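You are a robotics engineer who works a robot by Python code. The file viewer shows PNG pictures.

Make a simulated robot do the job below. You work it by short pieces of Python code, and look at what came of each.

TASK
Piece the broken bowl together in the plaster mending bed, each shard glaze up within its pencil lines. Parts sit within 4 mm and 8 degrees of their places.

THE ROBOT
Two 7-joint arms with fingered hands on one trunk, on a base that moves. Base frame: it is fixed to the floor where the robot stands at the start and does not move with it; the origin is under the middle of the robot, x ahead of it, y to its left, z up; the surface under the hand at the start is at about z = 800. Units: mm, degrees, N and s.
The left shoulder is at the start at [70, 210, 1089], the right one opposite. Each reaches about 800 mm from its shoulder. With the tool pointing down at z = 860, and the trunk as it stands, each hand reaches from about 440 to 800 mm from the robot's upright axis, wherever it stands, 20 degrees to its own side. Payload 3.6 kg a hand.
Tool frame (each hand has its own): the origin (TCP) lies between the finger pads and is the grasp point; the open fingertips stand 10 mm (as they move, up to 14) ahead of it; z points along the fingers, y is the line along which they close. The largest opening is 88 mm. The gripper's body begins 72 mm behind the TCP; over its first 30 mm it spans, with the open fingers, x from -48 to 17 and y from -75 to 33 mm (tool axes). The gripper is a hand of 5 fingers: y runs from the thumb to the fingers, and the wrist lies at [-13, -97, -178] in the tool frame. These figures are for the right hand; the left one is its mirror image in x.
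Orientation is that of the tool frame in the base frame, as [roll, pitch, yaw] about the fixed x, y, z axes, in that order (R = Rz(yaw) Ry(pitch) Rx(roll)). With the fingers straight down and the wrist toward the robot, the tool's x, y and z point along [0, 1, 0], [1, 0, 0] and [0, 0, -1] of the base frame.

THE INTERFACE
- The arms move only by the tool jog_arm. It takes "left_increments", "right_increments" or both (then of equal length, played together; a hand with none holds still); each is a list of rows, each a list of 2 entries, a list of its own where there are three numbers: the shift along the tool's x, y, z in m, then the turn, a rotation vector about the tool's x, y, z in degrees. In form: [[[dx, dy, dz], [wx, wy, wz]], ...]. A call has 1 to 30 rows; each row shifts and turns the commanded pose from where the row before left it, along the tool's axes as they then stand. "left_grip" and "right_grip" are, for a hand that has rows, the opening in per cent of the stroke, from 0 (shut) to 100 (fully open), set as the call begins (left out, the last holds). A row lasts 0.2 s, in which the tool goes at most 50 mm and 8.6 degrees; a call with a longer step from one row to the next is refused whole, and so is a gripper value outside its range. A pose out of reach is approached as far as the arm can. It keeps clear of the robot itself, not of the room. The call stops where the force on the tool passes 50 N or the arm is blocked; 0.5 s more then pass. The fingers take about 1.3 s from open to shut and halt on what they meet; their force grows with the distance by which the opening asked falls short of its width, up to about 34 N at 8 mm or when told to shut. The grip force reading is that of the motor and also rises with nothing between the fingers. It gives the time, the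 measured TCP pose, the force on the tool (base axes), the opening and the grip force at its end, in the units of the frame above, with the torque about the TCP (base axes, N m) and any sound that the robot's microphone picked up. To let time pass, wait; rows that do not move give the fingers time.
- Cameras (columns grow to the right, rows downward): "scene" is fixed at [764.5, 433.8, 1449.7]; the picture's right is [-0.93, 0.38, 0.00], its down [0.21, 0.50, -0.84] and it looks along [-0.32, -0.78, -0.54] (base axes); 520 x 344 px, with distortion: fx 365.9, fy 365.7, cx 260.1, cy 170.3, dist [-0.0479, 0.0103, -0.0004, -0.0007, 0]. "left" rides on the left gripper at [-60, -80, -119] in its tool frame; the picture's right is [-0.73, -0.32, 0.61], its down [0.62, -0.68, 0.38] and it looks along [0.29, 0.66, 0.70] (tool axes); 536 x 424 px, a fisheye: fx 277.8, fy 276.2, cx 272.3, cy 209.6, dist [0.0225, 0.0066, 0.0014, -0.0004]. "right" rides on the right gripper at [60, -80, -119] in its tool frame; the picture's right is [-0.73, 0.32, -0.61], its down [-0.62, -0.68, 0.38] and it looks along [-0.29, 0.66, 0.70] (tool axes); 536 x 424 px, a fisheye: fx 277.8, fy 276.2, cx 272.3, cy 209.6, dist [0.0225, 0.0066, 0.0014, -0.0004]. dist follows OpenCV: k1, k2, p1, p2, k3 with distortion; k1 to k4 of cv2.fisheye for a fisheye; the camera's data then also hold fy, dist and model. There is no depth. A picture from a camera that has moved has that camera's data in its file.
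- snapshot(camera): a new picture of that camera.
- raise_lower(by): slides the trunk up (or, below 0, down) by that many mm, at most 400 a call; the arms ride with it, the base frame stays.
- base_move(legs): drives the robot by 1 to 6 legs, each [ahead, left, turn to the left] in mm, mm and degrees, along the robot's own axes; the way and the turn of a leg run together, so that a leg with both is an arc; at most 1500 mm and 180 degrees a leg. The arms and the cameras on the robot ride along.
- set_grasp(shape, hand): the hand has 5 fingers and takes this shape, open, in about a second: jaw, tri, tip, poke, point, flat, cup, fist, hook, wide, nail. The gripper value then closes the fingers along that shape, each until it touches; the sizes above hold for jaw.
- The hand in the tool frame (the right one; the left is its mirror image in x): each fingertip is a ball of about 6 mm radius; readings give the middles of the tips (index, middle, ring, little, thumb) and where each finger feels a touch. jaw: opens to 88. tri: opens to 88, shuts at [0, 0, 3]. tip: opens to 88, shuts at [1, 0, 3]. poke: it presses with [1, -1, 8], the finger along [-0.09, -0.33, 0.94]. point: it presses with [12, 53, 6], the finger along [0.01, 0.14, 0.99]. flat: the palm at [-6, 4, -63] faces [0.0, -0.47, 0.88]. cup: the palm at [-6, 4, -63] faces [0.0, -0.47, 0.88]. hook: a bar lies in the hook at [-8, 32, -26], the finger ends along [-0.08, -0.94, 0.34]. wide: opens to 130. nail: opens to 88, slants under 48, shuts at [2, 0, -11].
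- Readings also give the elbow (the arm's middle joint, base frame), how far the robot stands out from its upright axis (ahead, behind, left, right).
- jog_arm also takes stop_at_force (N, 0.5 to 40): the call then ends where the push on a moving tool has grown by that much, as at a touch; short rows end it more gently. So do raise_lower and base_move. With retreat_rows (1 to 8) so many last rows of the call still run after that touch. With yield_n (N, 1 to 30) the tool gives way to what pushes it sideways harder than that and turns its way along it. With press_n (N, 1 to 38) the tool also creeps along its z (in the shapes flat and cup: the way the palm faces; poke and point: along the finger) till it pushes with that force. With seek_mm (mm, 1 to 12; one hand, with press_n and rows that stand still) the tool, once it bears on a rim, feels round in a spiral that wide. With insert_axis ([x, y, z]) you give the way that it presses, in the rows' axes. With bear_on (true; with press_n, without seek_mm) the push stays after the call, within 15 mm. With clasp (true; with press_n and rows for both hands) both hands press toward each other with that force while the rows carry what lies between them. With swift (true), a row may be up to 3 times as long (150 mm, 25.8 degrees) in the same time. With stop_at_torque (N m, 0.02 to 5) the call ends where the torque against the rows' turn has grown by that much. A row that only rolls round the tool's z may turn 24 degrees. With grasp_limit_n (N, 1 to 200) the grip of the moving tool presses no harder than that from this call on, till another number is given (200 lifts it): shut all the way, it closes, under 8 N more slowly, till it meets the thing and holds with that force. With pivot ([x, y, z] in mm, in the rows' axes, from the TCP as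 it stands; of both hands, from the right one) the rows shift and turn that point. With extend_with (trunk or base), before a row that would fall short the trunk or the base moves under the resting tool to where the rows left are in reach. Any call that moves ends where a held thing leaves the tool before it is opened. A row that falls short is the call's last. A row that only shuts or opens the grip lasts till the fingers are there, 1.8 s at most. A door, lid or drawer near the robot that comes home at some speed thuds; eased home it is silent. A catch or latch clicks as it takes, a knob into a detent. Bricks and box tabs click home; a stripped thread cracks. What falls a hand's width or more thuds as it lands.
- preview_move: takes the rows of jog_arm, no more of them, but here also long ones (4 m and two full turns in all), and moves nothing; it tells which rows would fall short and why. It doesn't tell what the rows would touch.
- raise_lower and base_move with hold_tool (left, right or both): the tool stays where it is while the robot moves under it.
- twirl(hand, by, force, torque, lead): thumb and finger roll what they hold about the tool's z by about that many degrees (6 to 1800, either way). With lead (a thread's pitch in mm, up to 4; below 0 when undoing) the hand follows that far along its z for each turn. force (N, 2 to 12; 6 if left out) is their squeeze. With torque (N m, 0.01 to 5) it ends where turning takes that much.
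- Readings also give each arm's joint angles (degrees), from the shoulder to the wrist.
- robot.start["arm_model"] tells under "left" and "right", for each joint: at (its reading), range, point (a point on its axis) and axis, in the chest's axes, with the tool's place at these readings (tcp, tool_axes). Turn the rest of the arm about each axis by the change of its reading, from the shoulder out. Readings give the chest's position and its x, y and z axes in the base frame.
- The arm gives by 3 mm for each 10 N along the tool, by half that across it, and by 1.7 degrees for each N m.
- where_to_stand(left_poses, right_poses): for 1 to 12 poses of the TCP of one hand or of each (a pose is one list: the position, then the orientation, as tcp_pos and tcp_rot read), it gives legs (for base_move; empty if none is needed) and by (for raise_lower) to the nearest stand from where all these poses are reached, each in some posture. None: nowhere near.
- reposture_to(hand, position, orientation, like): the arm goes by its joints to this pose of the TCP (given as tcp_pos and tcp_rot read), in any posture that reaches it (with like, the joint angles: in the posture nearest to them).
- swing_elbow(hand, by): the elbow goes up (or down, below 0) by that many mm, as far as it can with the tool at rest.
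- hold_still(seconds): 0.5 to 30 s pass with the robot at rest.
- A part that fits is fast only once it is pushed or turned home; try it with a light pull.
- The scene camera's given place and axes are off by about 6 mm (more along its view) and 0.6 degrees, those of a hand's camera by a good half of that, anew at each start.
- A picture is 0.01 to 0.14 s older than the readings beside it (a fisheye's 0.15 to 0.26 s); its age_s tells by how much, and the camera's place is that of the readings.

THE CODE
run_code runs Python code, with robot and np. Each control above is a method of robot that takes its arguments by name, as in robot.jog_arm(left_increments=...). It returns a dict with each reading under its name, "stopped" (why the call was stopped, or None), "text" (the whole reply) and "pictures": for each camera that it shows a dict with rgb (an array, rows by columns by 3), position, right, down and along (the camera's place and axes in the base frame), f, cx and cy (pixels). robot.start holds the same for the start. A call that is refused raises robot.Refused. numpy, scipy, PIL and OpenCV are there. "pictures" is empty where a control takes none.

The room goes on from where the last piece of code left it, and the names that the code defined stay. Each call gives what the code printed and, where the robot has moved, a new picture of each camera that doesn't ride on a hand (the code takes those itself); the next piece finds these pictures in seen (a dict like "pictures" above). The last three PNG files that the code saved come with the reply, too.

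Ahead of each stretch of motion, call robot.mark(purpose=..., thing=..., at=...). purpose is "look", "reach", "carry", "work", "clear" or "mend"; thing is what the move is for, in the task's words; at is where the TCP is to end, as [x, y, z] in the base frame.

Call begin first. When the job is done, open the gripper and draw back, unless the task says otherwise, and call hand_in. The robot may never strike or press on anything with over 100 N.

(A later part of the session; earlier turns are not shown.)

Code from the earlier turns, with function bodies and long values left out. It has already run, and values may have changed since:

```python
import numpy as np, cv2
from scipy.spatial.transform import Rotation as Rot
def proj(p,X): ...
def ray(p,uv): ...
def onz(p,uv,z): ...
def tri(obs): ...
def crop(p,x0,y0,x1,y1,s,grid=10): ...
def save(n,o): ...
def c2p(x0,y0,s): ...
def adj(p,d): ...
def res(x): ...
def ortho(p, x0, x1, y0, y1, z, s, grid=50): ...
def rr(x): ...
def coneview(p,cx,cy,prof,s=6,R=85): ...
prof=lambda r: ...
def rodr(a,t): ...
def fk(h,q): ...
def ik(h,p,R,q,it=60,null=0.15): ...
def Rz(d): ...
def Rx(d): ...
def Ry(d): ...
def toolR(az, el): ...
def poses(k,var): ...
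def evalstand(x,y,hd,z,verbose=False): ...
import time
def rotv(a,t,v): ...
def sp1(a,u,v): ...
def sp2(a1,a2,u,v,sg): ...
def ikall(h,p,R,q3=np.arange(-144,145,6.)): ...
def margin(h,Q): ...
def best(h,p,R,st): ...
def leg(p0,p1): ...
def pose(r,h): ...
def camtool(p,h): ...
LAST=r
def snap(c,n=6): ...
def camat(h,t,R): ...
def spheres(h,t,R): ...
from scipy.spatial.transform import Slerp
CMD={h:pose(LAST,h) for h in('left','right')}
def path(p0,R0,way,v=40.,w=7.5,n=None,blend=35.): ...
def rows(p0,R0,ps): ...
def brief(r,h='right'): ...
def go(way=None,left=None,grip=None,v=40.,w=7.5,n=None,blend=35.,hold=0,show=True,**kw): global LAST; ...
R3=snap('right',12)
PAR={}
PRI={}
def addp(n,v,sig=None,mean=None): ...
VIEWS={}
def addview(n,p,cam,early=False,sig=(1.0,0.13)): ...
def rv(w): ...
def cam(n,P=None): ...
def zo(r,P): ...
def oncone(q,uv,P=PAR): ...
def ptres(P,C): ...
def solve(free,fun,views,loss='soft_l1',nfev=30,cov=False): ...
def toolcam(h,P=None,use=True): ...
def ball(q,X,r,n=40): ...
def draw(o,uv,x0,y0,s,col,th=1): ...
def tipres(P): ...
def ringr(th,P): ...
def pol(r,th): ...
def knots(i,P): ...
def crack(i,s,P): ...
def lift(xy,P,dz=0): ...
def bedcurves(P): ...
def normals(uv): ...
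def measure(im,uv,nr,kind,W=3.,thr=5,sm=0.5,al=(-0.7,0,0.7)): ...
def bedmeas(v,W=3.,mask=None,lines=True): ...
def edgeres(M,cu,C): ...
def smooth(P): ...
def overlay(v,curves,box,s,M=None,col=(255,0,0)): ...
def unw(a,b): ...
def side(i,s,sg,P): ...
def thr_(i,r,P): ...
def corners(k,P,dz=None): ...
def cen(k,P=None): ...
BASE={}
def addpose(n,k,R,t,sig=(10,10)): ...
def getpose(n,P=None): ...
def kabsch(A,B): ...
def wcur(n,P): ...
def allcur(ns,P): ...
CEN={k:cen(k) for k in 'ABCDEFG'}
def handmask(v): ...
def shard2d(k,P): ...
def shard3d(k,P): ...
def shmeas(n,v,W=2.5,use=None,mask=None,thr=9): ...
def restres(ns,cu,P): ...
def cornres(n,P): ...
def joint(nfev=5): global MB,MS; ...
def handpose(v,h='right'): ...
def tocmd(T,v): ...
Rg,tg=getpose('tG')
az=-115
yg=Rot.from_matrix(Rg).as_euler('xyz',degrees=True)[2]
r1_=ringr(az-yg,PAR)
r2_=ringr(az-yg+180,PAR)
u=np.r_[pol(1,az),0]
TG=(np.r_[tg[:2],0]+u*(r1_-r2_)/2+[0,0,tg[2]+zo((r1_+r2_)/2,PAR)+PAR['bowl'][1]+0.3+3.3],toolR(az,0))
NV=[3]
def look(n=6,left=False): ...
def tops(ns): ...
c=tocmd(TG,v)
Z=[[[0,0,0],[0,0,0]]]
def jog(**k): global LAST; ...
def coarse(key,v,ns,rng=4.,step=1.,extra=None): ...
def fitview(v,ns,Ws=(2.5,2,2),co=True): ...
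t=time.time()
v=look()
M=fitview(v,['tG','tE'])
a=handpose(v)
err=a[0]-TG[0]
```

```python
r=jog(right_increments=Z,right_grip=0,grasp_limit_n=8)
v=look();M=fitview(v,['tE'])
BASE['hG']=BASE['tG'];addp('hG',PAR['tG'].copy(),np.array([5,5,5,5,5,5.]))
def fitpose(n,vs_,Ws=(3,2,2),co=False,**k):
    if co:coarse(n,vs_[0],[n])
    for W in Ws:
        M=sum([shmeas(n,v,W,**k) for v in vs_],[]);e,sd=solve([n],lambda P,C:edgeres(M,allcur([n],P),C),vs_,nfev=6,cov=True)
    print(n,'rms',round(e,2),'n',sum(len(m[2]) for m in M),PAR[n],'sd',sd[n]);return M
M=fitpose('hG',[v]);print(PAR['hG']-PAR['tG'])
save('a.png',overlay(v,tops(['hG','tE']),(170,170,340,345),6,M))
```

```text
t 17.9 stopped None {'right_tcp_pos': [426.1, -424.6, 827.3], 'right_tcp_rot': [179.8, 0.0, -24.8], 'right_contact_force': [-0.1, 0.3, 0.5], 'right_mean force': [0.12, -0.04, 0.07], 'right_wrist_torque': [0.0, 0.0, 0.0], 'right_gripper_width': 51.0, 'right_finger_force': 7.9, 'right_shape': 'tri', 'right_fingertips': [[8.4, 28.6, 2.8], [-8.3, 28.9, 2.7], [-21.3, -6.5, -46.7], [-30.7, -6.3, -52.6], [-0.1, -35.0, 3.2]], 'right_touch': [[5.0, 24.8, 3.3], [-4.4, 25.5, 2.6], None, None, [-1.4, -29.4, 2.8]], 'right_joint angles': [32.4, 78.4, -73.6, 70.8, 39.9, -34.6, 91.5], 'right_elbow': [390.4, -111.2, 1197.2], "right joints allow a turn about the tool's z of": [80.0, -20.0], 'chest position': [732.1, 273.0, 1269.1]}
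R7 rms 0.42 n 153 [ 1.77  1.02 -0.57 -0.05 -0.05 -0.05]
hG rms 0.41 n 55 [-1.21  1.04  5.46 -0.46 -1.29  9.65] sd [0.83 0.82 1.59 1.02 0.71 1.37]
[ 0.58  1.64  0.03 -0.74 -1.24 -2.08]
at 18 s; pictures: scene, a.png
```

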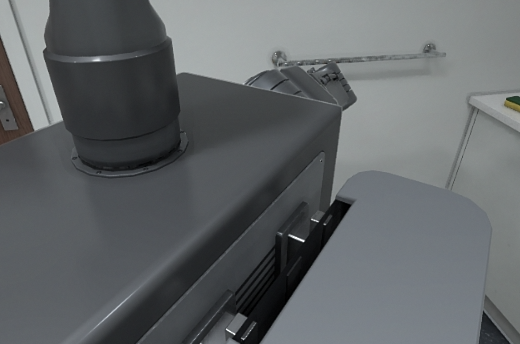

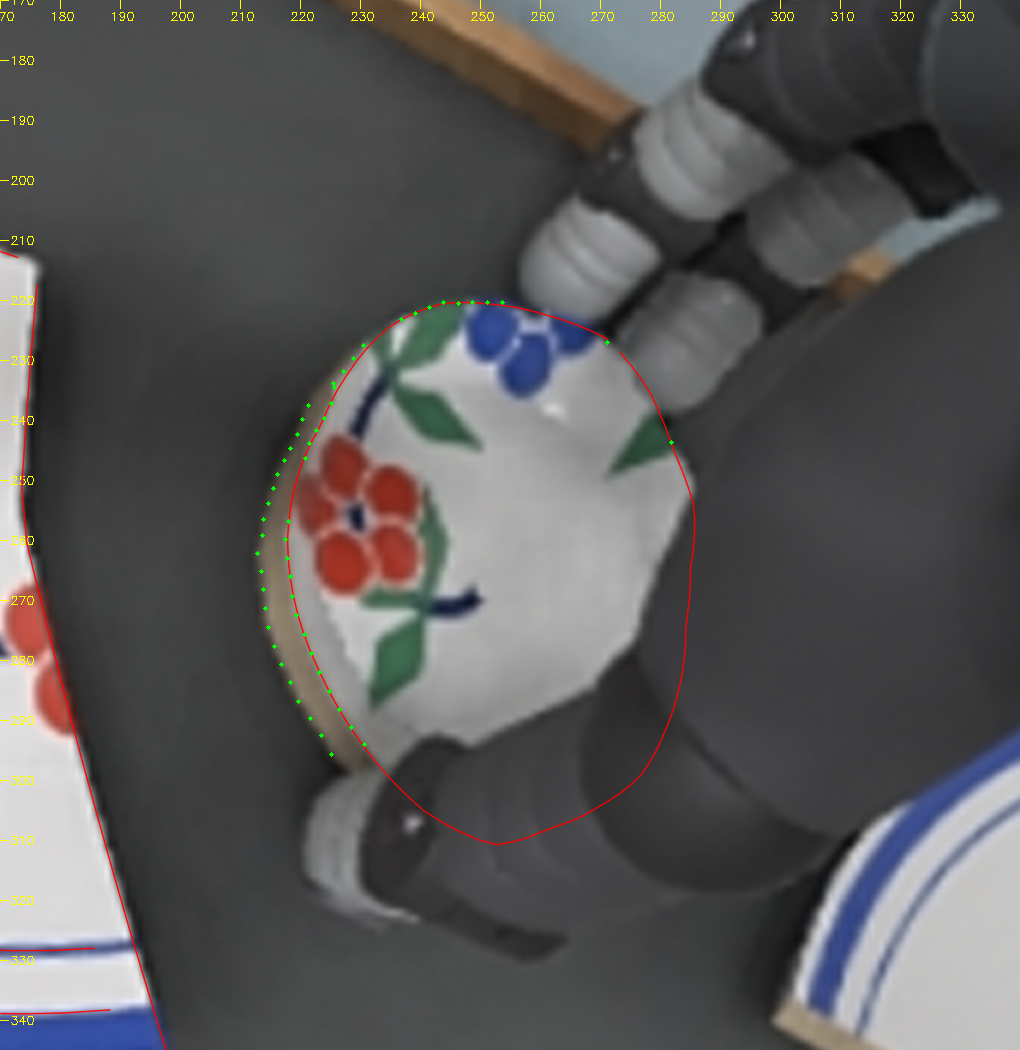

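```python
def inhand(n,v):
    R,t=getpose(n);p,Rh=handpose(v);return Rh.T@R,Rh.T@(t-p)
def handfor(ih,R,t):
    Rh=R@ih[0].T;return t-Rh@ih[1],Rh
IH=inhand('hG',v);print(IH[1],Rot.from_matrix(IH[0]).as_euler('xyz',degrees=True))
T=handfor(IH,np.eye(3),PAR['bed']+[0,0,24]);T=(T[0],toolR(np.degrees(np.arctan2(T[1][1,1],T[1][0,1])),0));print(T)
p0,R0_=CMD['right'];mid=Slerp([0,1],Rot.from_matrix([R0_,T[1]]))
way=[(p0+[0,0,70],R0_),(np.r_[0.85*T[0][:2]+0.15*p0[:2],935],mid(0.9).as_matrix()),(T[0]+[0,0,35],T[1]),T]
ps=path(p0,R0_,way,v=32,blend=30);print(len(ps),np.array([a[0] for a in ps]).round())
print(robot.preview_move(right_increments=rows(p0,R0_,ps))['text'])
robot.mark(purpose='carry',thing='foot shard to the middle of the mending bed',at=[float(a) for a in T[0]-[0,0,19]])
r=go(way,v=32,blend=30)
v=look(8,left=True);vl='L'+v[1:]
save('a.png',crop(VIEWS[v],120,110,400,400,4));save('b.png',crop(VIEWS[vl],290,90,500,310,5))
```

```text
[-0.94 -2.23 11.61] [-178.64   -0.28   87.24]
(array([ 862.13, -259.33,  872.48]), array([[ 0.05,  1.  ,  0.  ],
       [ 1.  , -0.05,  0.  ],
       [ 0.  ,  0.  , -1.  ]]))
21 [[ 427. -426.  839.]
 [ 427. -426.  867.]
 [ 435. -423.  890.]
 [ 456. -415.  900.]
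 [ 483. -405.  902.]
 [ 510. -394.  905.]
 [ 537. -384.  908.]
 [ 564. -374.  911.]
 [ 591. -363.  914.]
 [ 618. -353.  916.]
 [ 645. -343.  919.]
 [ 672. -332.  922.]
 [ 699. -322.  925.]
 [ 726. -311.  928.]
 [ 754. -301.  931.]
 [ 781. -291.  933.]
 [ 808. -280.  929.]
 [ 835. -270.  919.]
 [ 855. -262.  902.]
 [ 862. -259.  882.]
 [ 862. -259.  872.]]
every row is in reach
right fingertips at the last pose, as now bent (base frame): [[891.0, -250.0, 870.0], [890.0, -266.0, 870.0], [855.0, -277.0, 920.0], [854.0, -287.0, 926.0], [827.0, -255.0, 870.0]]
CMD reset right
right meas-cmd [-434.7 -167.2  -17.1] [  -0.2    -0.12 -112.05]
t 19.1 stopped stopped in row 4 (right hand): the held thing left the tool; the commanded pose is now the measured one {'right_tcp_pos': [427.4, -426.5, 855.4], 'right_tcp_rot': [179.8, 0.0, -24.8], 'right_contact_force': [-0.1, 0.1, -0.2], 'right_wrist_torque': [0.01, -0.02, -0.01], 'right_gripper_width': 22.0, 'right_finger_force': 0.1, 'right_shape': 'tri', 'right_fingertips': [[6.9, 16.1, 4.4], [-8.4, 16.2, 2.3], [-21.3, -6.5, -46.7], [-30.8, -6.7, -51.3], [0.3, -18.2, 2.2]], 'right_joint angles': [33.1, 82.3, -71.8, 75.8, 42.2, -37.4, 89.3], 'right_elbow': [378.8, -107.6, 1216.7], "right joints allow a turn about the tool's z of": [80.0, -20.0], 'chest position': [731.0, 274.3, 1269.1], 'stopped in row 4 (right hand)': 'the held thing left the tool; the commanded pose is now the measured one'}
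at 20 s; pictures: scene, a.png, b.png
```

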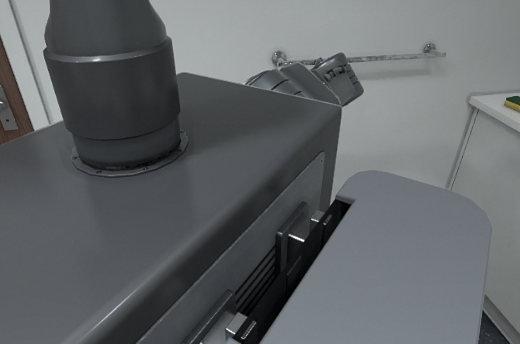

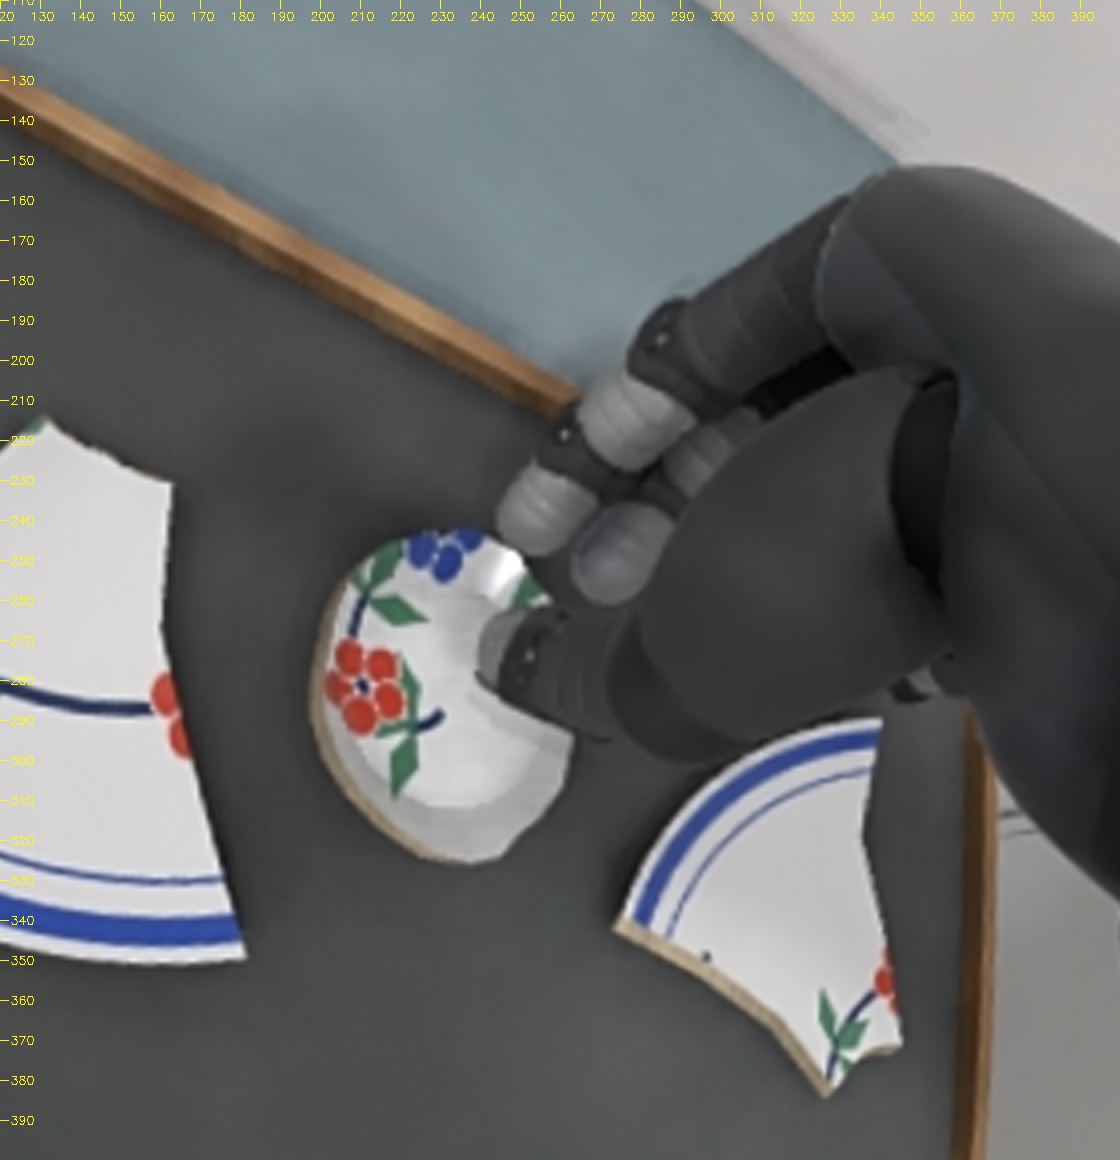

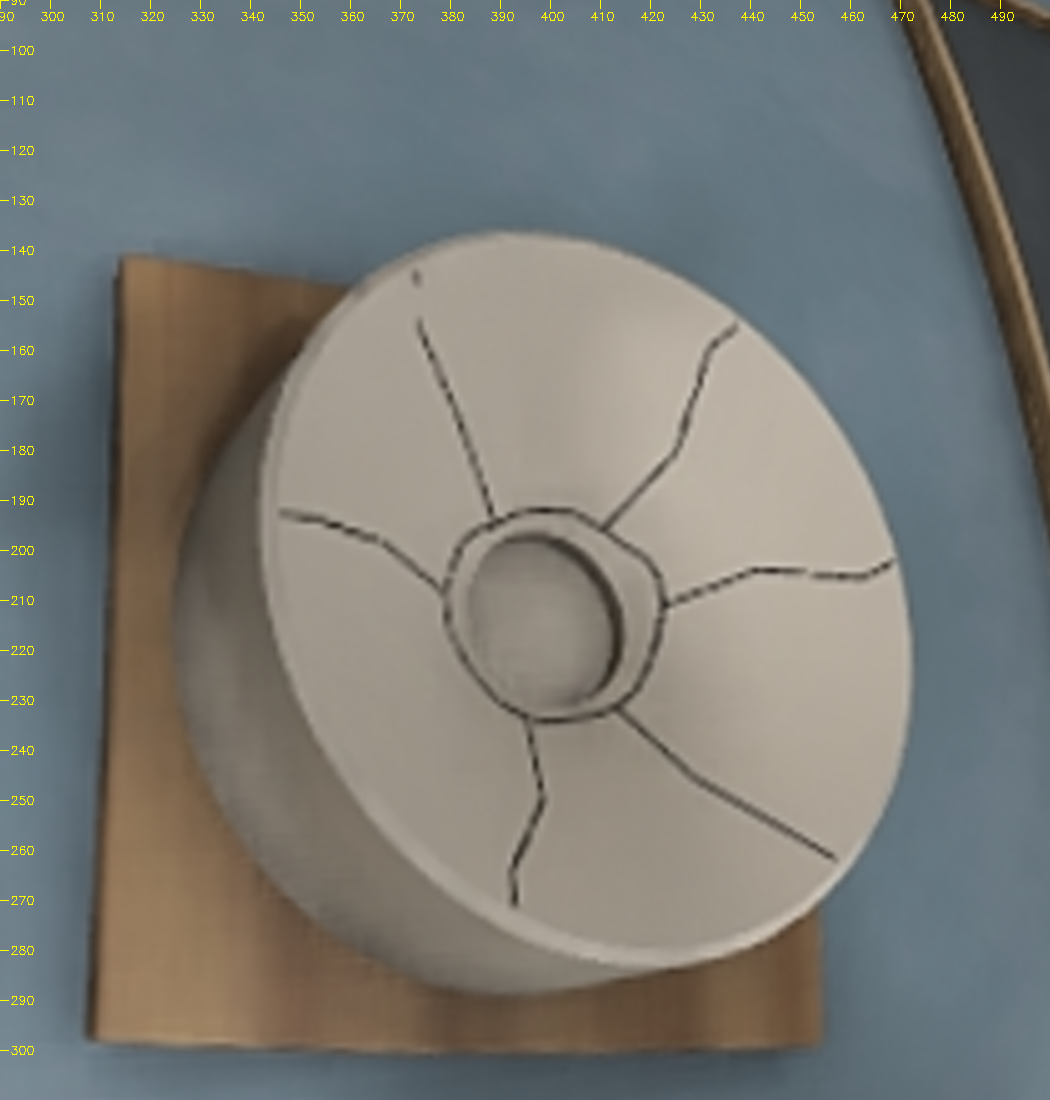

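```python
M=fitview(v,['tE','tF']);print(handpose(v)[0])
old=PAR['tG'].copy();BASE['tG2']=BASE['tG'];addp('tG2',old,np.array([15,15,1,0.5,0.5,15.]))
coarse('tG2',v,['tG2'],rng=8,step=1.5);M=fitpose('tG2',[v],Ws=(4,3,2,2));print(PAR['tG2']-old)
save('a.png',overlay(v,tops(['tG2','tE','tF']),(130,190,360,400),5,M))
# side view of the geometry in the grasp picture
o=crop(VIEWS['R7'],200,190,310,335,9)
for X in np.array(VIEWS['R7']['read']['right_fingertips'])[[0,1,4]]:draw(o,ball(toolcam('right'),X,6),200,190,9,(0,255,0))
for X in VIEWS['R7']['read']['right_touch']:
    if X:draw(o,ball(toolcam('right'),np.array(X),0.5),200,190,9,(255,0,255),2)
cu=wcur('hG',PAR)
for k in('e_ring','e_ring_b'):draw(o,proj(cam('R7'),cu[k]),200,190,9,(255,0,0))
save('b.png',o)
```

```text
R8 rms 0.52 n 258 [ 1.88  0.53  0.35 -0.1   0.15 -0.15]
[ 428.18 -423.39  855.63]
tG2 rms 0.72 n 75 [-2.87  6.47  5.71  0.4  -0.01 24.37] sd [0.27 0.26 0.64 0.43 0.39 1.14]
[-1.08  7.07  0.27  0.12  0.03 12.63]
at 20 s; pictures: a.png, b.png
```

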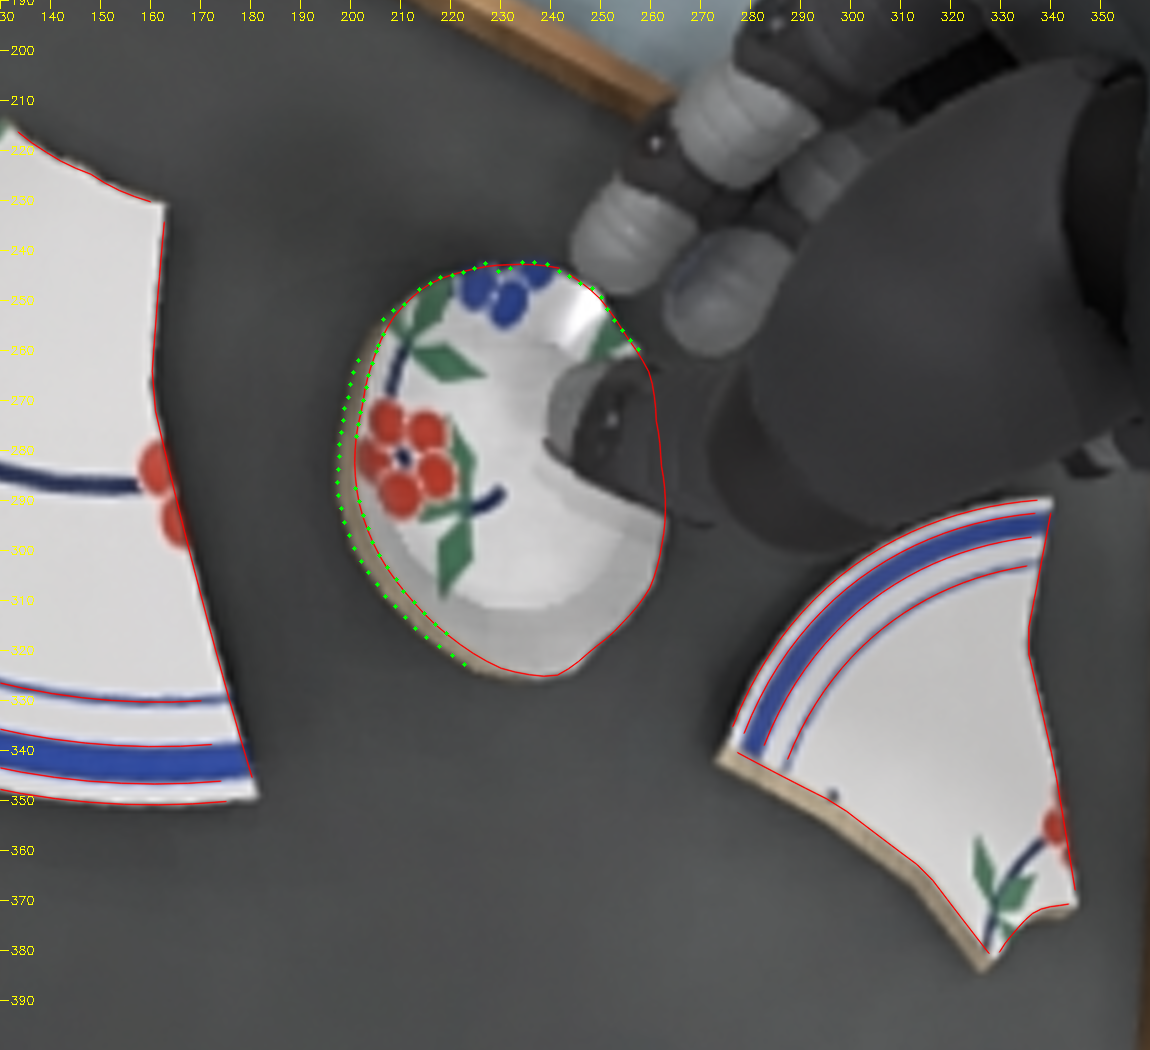

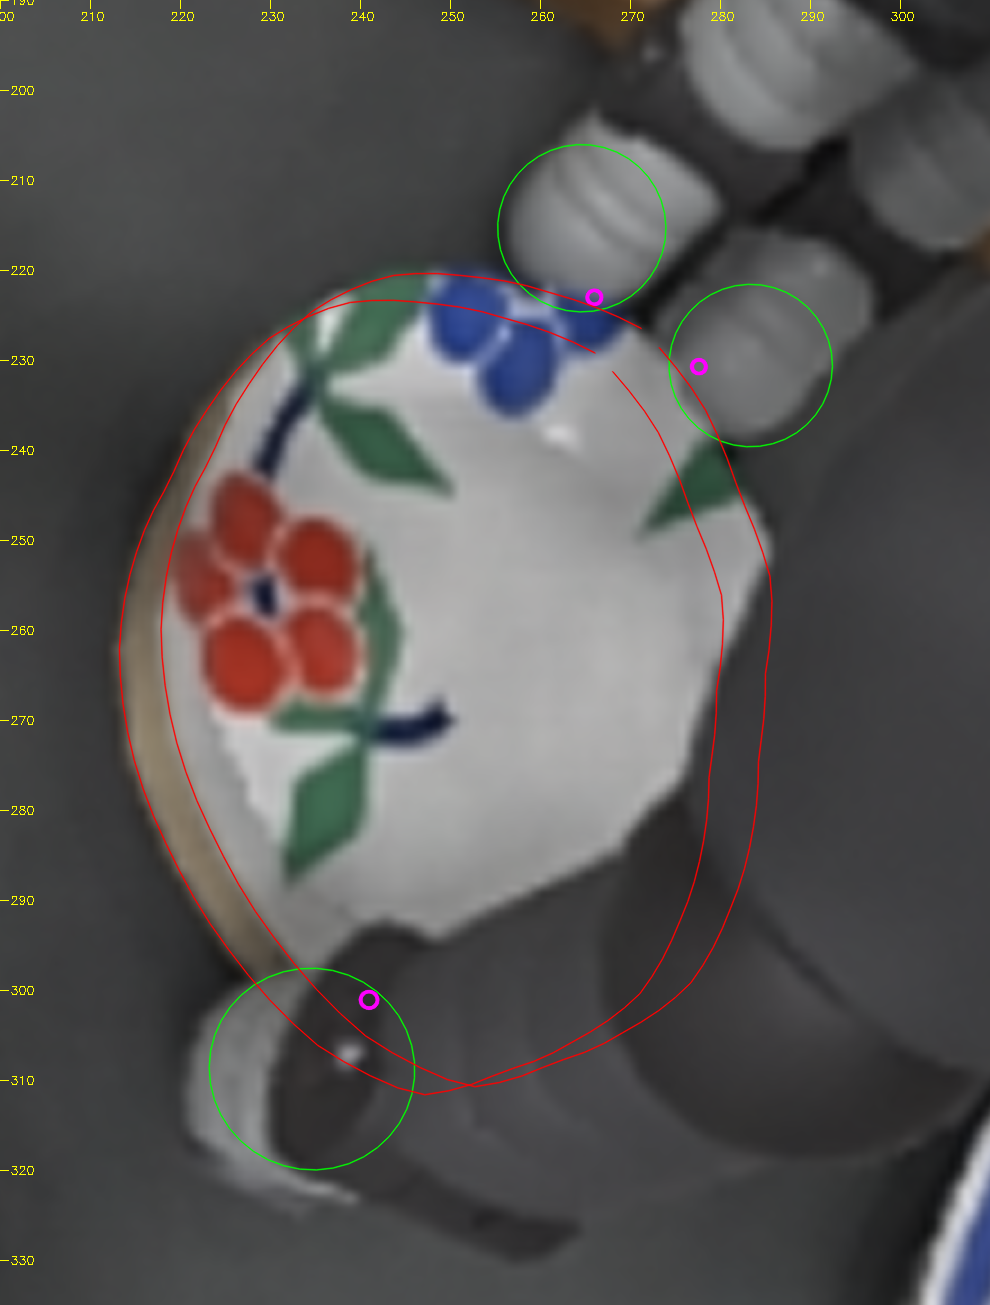

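```python
PAR['tG']=PAR['tG2'].copy();Rg,tg=getpose('tG');yg=Rot.from_matrix(Rg).as_euler('xyz',degrees=True)[2];print(tg,yg)
az=-172;r1_=ringr(az-yg,PAR);r2_=ringr(az-yg+180,PAR);print(az-yg,r1_,r2_)
u=np.r_[pol(1,az),0];TG=(np.r_[tg[:2],0]+u*((r1_-r2_)/2+1.0)+[0,0,tg[2]+zo((r1_+r2_)/2,PAR)+1.8+2.9],toolR(az,0));print(TG[0])
thumb=TG[0]+TG[1]@[0,-35,3];E=np.vstack([x for k,x in wcur('tE',PAR).items() if k[:2]=='e_']);Fp=np.vstack([x for k,x in wcur('tF',PAR).items() if k[:2]=='e_'])
print('thumb-E',np.linalg.norm(E-thumb,axis=1).min(),'fingers-F',min(np.linalg.norm(Fp-(TG[0]+TG[1]@[x,35,3]),axis=1).min() for x in(7,-7)))
c=tocmd(TG,v);way=[(c[0]+[0,0,22],c[1])]
print(robot.preview_move(right_increments=rows(*CMD['right'],path(*CMD['right'],way)))['text'])
robot.mark(purpose='mend',thing='foot shard, gripped anew after it slipped',at=[float(a) for a in c[0]])
r=go(way,grip=66,hold=1)
v=look();M=fitview(v,['tG','tE']);a=handpose(v);print('hand-target',a[0]-TG[0],np.degrees(Rot.from_matrix(a[1]@TG[1].T).as_rotvec()),'hand-cmd',a[0]-CMD['right'][0])
save('a.png',overlay(v,tops(['tG','tE','tF']),(30,130,400,424),3.3,M))
```

```text
[ 425.58 -415.11  815.71] -97.63070560313687
-74.36929439686313 23.826064961784994 24.506205024135138
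[ 424.93 -415.2   819.9 ]
thumb-E 12.564487336364646 fingers-F 24.587890753587903
every row is in reach
right fingertips at the last pose, as now bent (base frame): [[420.0, -424.0, 838.0], [416.0, -410.0, 839.0], [426.0, -395.0, 888.0], [426.0, -385.0, 894.0], [433.0, -415.0, 840.0]]
right meas-cmd [-0.9  1.9 -0.6] [-0.03 -0.04 -0.09]
t 22.2 stopped None {'right_tcp_pos': [423.2, -416.4, 841.1], 'right_tcp_rot': [-179.8, 0.0, -81.8], 'right_contact_force': [-0.2, 0.2, -1.0], 'right_wrist_torque': [0.02, 0.03, 0.02], 'right_gripper_width': 58.8, 'right_finger_force': 0.1, 'right_shape': 'tri', 'right_fingertips': [[7.3, 35.1, 4.5], [-7.8, 35.0, 3.2], [-20.6, -6.5, -46.5], [-30.8, -6.7, -51.3], [0.1, -36.5, 3.1]], 'right_joint angles': [39.0, 66.0, -63.7, 57.7, 48.5, -76.1, 119.1], 'right_elbow': [442.7, -141.8, 1162.0], "right joints allow a turn about the tool's z of": [30.0, -80.0], 'chest position': [731.9, 273.2, 1268.5]}
R9 rms 0.74 n 195 [ 0.92 -0.4   0.62  0.31  0.15  0.34]
hand-target [-1.39 -1.37 22.11] [ 0.37 -0.09  0.35] hand-cmd [-0.61  1.74  0.34]
at 22 s; pictures: scene, a.png
```

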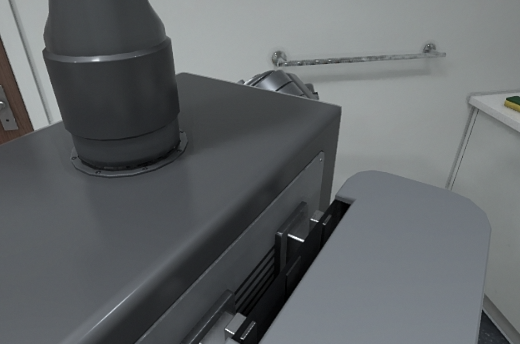

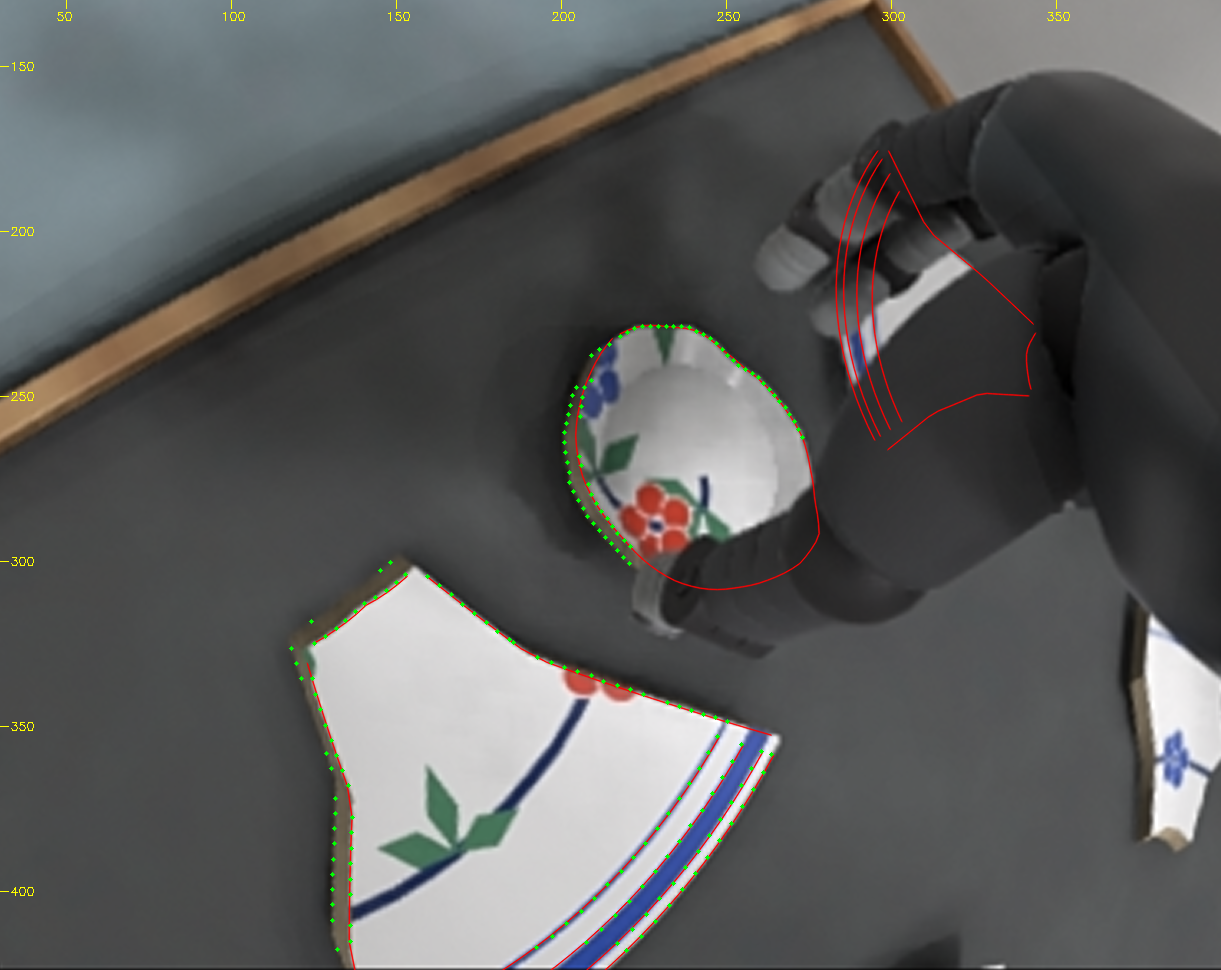

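```python
c=tocmd(TG,v);r=go([c],v=10,hold=1)
v=look();M=fitview(v,['tG','tE']);a=handpose(v);err=a[0]-TG[0];print('hand-target',err,np.degrees(Rot.from_matrix(a[1]@TG[1].T).as_rotvec()),'hand-cmd',a[0]-CMD['right'][0])
vpre=v
if np.linalg.norm(err)<1.8:
    r=jog(right_increments=Z,right_grip=0,grasp_limit_n=5)
    v=look();fitview(v,['tE']);BASE['hG']=BASE['tG'];addp('hG',PAR['tG'].copy(),np.array([5,5,5,5,5,5.]));M=fitpose('hG',[v]);print(PAR['hG']-PAR['tG'])
def gripview(v,n,box=(170,170,340,345),s=6,M=None):
    o=overlay(v,{k:x for k,x in allcur([n],PAR).items() if not k[1].endswith('_m') and k[1] not in('band','bin','bout')},box,s,M)
    for X in np.array(VIEWS[v]['read']['right_fingertips'])[[0,1,4]]:draw(o,ball(toolcam('right'),X,6),box[0],box[1],s,(0,255,255))
    for X in VIEWS[v]['read'].get('right_touch',[]):
        if X:draw(o,ball(toolcam('right'),np.array(X),0.5),box[0],box[1],s,(255,0,255),2)
    return o
save('a.png',gripview(v,'hG'))
IH=inhand('hG',v);print(IH[1],Rot.from_matrix(IH[0]).as_euler('xyz',degrees=True))
```

```text
right meas-cmd [-1.7  0.8  0.2] [-0.08  0.01  0.16]
t 23.6 stopped None {'right_tcp_pos': [423.8, -416.1, 819.8], 'right_tcp_rot': [180.0, -0.4, -81.9], 'right_contact_force': [-0.5, 0.2, 0.0], 'right_wrist_torque': [-0.01, 0.0, -0.02], 'right_gripper_width': 58.8, 'right_finger_force': 0.0, 'right_shape': 'tri', 'right_fingertips': [[7.3, 35.1, 4.5], [-7.8, 35.0, 3.2], [-20.6, -6.5, -46.5], [-30.8, -6.7, -51.3], [0.1, -36.5, 3.1]], 'right_joint angles': [38.1, 62.7, -63.9, 53.0, 47.3, -73.3, 119.2], 'right_elbow': [451.5, -140.9, 1147.5], "right joints allow a turn about the tool's z of": [20.0, -80.0], 'chest position': [731.9, 273.2, 1268.5]}
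R10 rms 0.77 n 173 [ 0.92 -1.94  0.15  0.28  0.24 -0.07]
hand-target [-0.13 -1.1   0.21] [-0.04  0.18 -0.07] hand-cmd [-0.74  0.64  0.55]
t 25.1 stopped None {'right_tcp_pos': [424.3, -415.7, 818.4], 'right_tcp_rot': [180.0, -0.4, -81.9], 'right_contact_force': [0.0, -0.4, 0.4], 'right_mean force': [-0.02, -0.17, 0.11], 'right_wrist_torque': [0.04, 0.04, 0.0], 'right_gripper_width': 43.0, 'right_finger_force': 5.2, 'right_shape': 'tri', 'right_fingertips': [[7.2, 26.9, 2.9], [-8.1, 26.9, 3.1], [-20.6, -5.9, -49.7], [-29.8, -5.9, -54.4], [-0.4, -28.3, 1.7]], 'right_touch': [[6.9, 22.7, 2.7], [-7.2, 22.8, 2.4], None, None, [-0.3, -25.7, 1.8]], 'right_joint angles': [38.1, 62.7, -63.9, 53.1, 47.3, -73.4, 119.3], 'right_elbow': [451.5, -140.9, 1147.5], "right joints allow a turn about the tool's z of": [20.0, -80.0], 'chest position': [732.0, 273.2, 1268.5]}
R11 rms 0.68 n 125 [ 2.3  -0.9   0.52  0.07  0.3  -0.28]
hG rms 0.58 n 49 [-2.92  6.76  6.1  -1.47 -0.46 27.63] sd [1.6  0.23 2.58 1.66 1.11 1.79]
[-0.05  0.29  0.4  -1.86 -0.45  3.26]
[-0.79 -0.3   3.76] [-178.81    1.02   12.07]
at 25 s; pictures: scene, a.png
```

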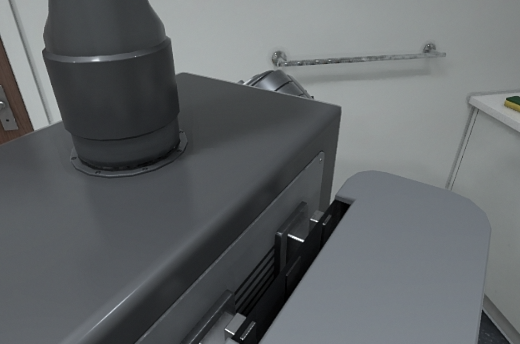

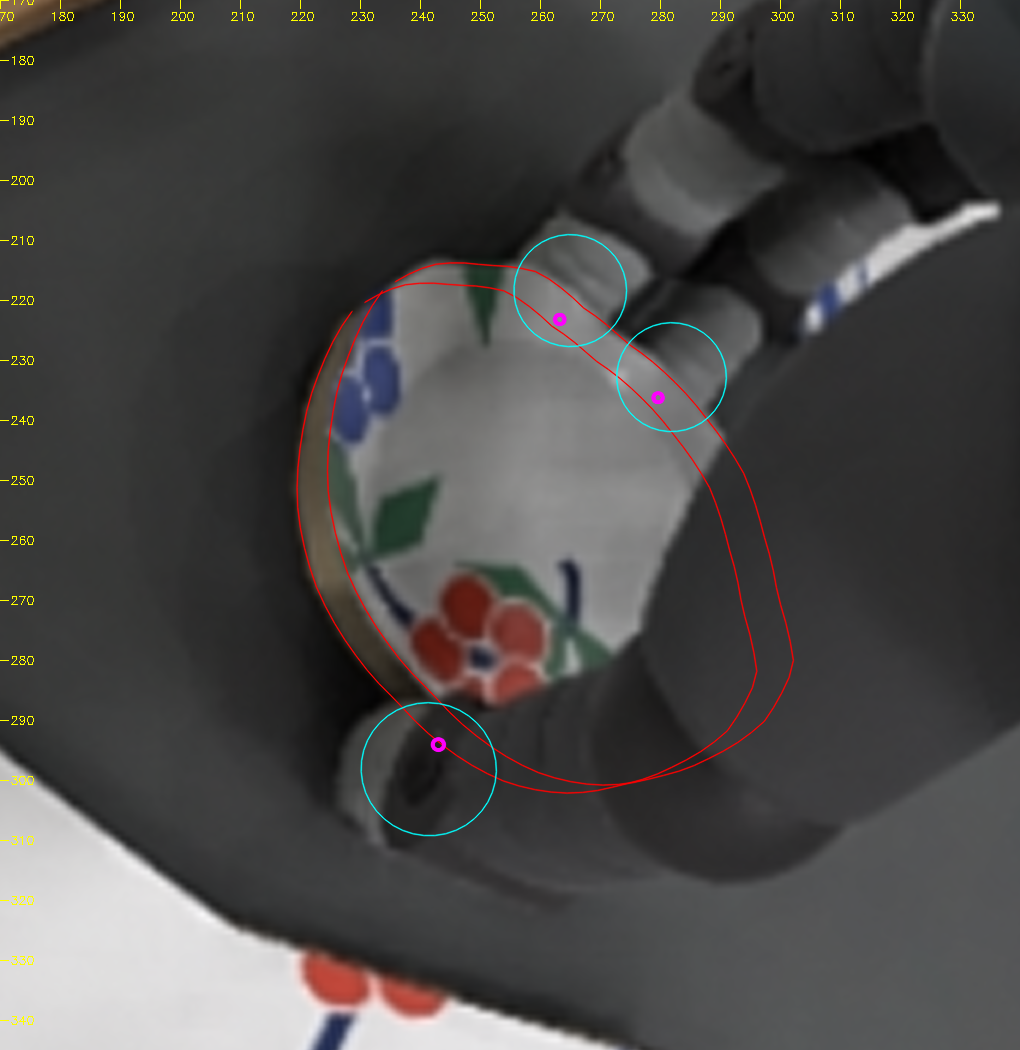

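```python
v0=v;p0,R0_=CMD['right']
robot.mark(purpose='carry',thing='foot shard to the middle of the mending bed',at=[860,-260,850])
r=go([(p0+[0,0,16],R0_)],v=7,hold=1)
v=look();fitview(v,['tE'])
save('a.png',np.hstack([crop(VIEWS[x],200,190,320,325,6) for x in(v0,v)]))
```

```text
right meas-cmd [-0.9  0.2  0. ] [-0.08  0.01  0.16]
t 26.6 stopped None {'right_tcp_pos': [424.6, -416.7, 835.6], 'right_tcp_rot': [180.0, -0.4, -81.9], 'right_contact_force': [0.1, -0.1, -0.1], 'right_wrist_torque': [0.04, -0.03, 0.0], 'right_gripper_width': 43.0, 'right_finger_force': 5.0, 'right_shape': 'tri', 'right_fingertips': [[7.1, 26.2, 3.3], [-8.0, 26.5, 2.7], [-20.8, -4.7, -54.4], [-30.7, -5.4, -58.1], [0.8, -30.1, 3.6]], 'right_touch': [[7.5, 22.8, 2.4], [-6.5, 21.5, 2.3], None, None, [-0.1, -25.6, 3.3]], 'right_joint angles': [38.3, 65.2, -63.3, 57.3, 47.6, -75.7, 119.9], 'right_elbow': [445.0, -144.1, 1156.9], "right joints allow a turn about the tool's z of": [30.0, -80.0], 'chest position': [731.9, 273.1, 1268.5]}
R12 rms 0.68 n 131 [ 2.15 -0.66 -0.21  0.09  0.31 -0.35]
at 27 s; pictures: scene, a.png
```

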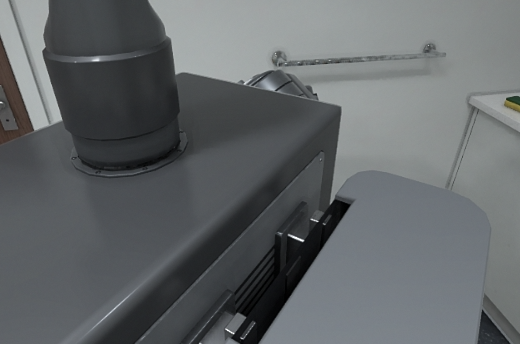

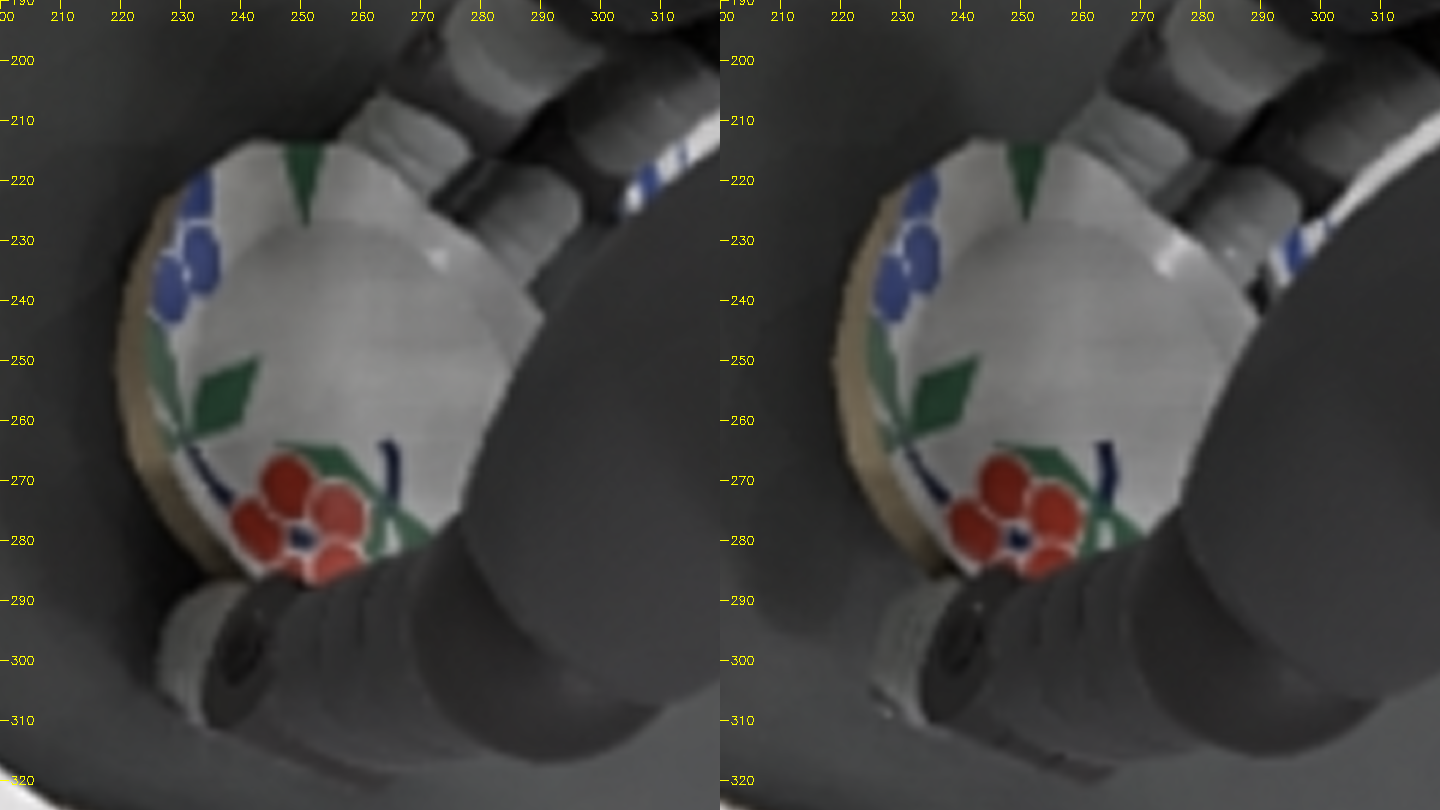

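```python
PRI['hG']=(PAR['tG'].copy(),np.array([3,3,0.7,0.5,0.5,5.]));fitpose('hG',[v0]);IH=inhand('hG',v0);print(IH[1],Rot.from_matrix(IH[0]).as_euler('xyz',degrees=True))
T=handfor(IH,np.eye(3),PAR['bed']+[0,0,30]);print(T)
p0,R0_=CMD['right'];mid=Slerp([0,1],Rot.from_matrix([R0_,T[1]]))
way=[(p0+[15,5,55],mid(0.08).as_matrix()),(np.r_[0.8*T[0][:2]+0.2*p0[:2],925],mid(0.9).as_matrix()),(T[0]+[0,0,40],T[1]),T]
ps=path(p0,R0_,way,v=30,blend=25);print(len(ps))
pv=robot.preview_move(right_increments=rows(p0,R0_,ps))['text'];print(pv)
if pv.startswith('every row'):
    r=go(way,v=30,blend=25,hold=1)
    v=look(8,left=True);vl='L'+v[1:]
    save('a.png',crop(VIEWS[v],120,110,400,400,4));save('b.png',crop(VIEWS[vl],290,90,500,310,5))
```

```text
hG rms 0.59 n 46 [-3.29  6.95  6.1   0.08  0.09 27.44] sd [0.42 0.12 0.62 0.46 0.43 1.68]
[-1.09  0.05  3.77] [-179.8    -0.27   12.24]
(array([ 860.95, -260.14,  870.66]), array([[ 0.98,  0.21,  0.  ],
       [ 0.21, -0.98, -0.  ],
       [ 0.  ,  0.  , -1.  ]]))
20
every row is in reach
right fingertips at the last pose, as now bent (base frame): [[873.0, -283.0, 867.0], [858.0, -286.0, 867.0], [839.0, -259.0, 924.0], [829.0, -260.0, 928.0], [854.0, -229.0, 867.0]]
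right meas-cmd [-2.3 -0.2 -1.1] [-0.15 -0.01 -0.14]
t 31.7 stopped None {'right_tcp_pos': [858.7, -260.3, 869.6], 'right_tcp_rot': [179.6, -0.2, 12.1], 'right_contact_force': [-0.1, -0.3, -0.5], 'right_wrist_torque': [0.0, 0.03, 0.0], 'right_gripper_width': 42.4, 'right_finger_force': 5.4, 'right_shape': 'tri', 'right_fingertips': [[7.1, 26.2, 3.3], [-8.0, 26.5, 2.7], [-20.8, -4.7, -54.4], [-30.7, -5.4, -58.1], [0.3, -29.0, 1.7]], 'right_touch': [[6.8, 21.2, 3.1], [-7.1, 21.3, 3.0], None, None, [-0.3, -25.8, 2.2]], 'right_joint angles': [54.7, 46.6, -86.5, 105.0, 21.4, -75.0, 95.2], 'right_elbow': [546.4, -173.1, 1136.1], "right joints allow a turn about the tool's z of": [10.0, -60.0], 'chest position': [733.8, 274.1, 1269.0]}
at 32 s; pictures: scene, a.png, b.png
```

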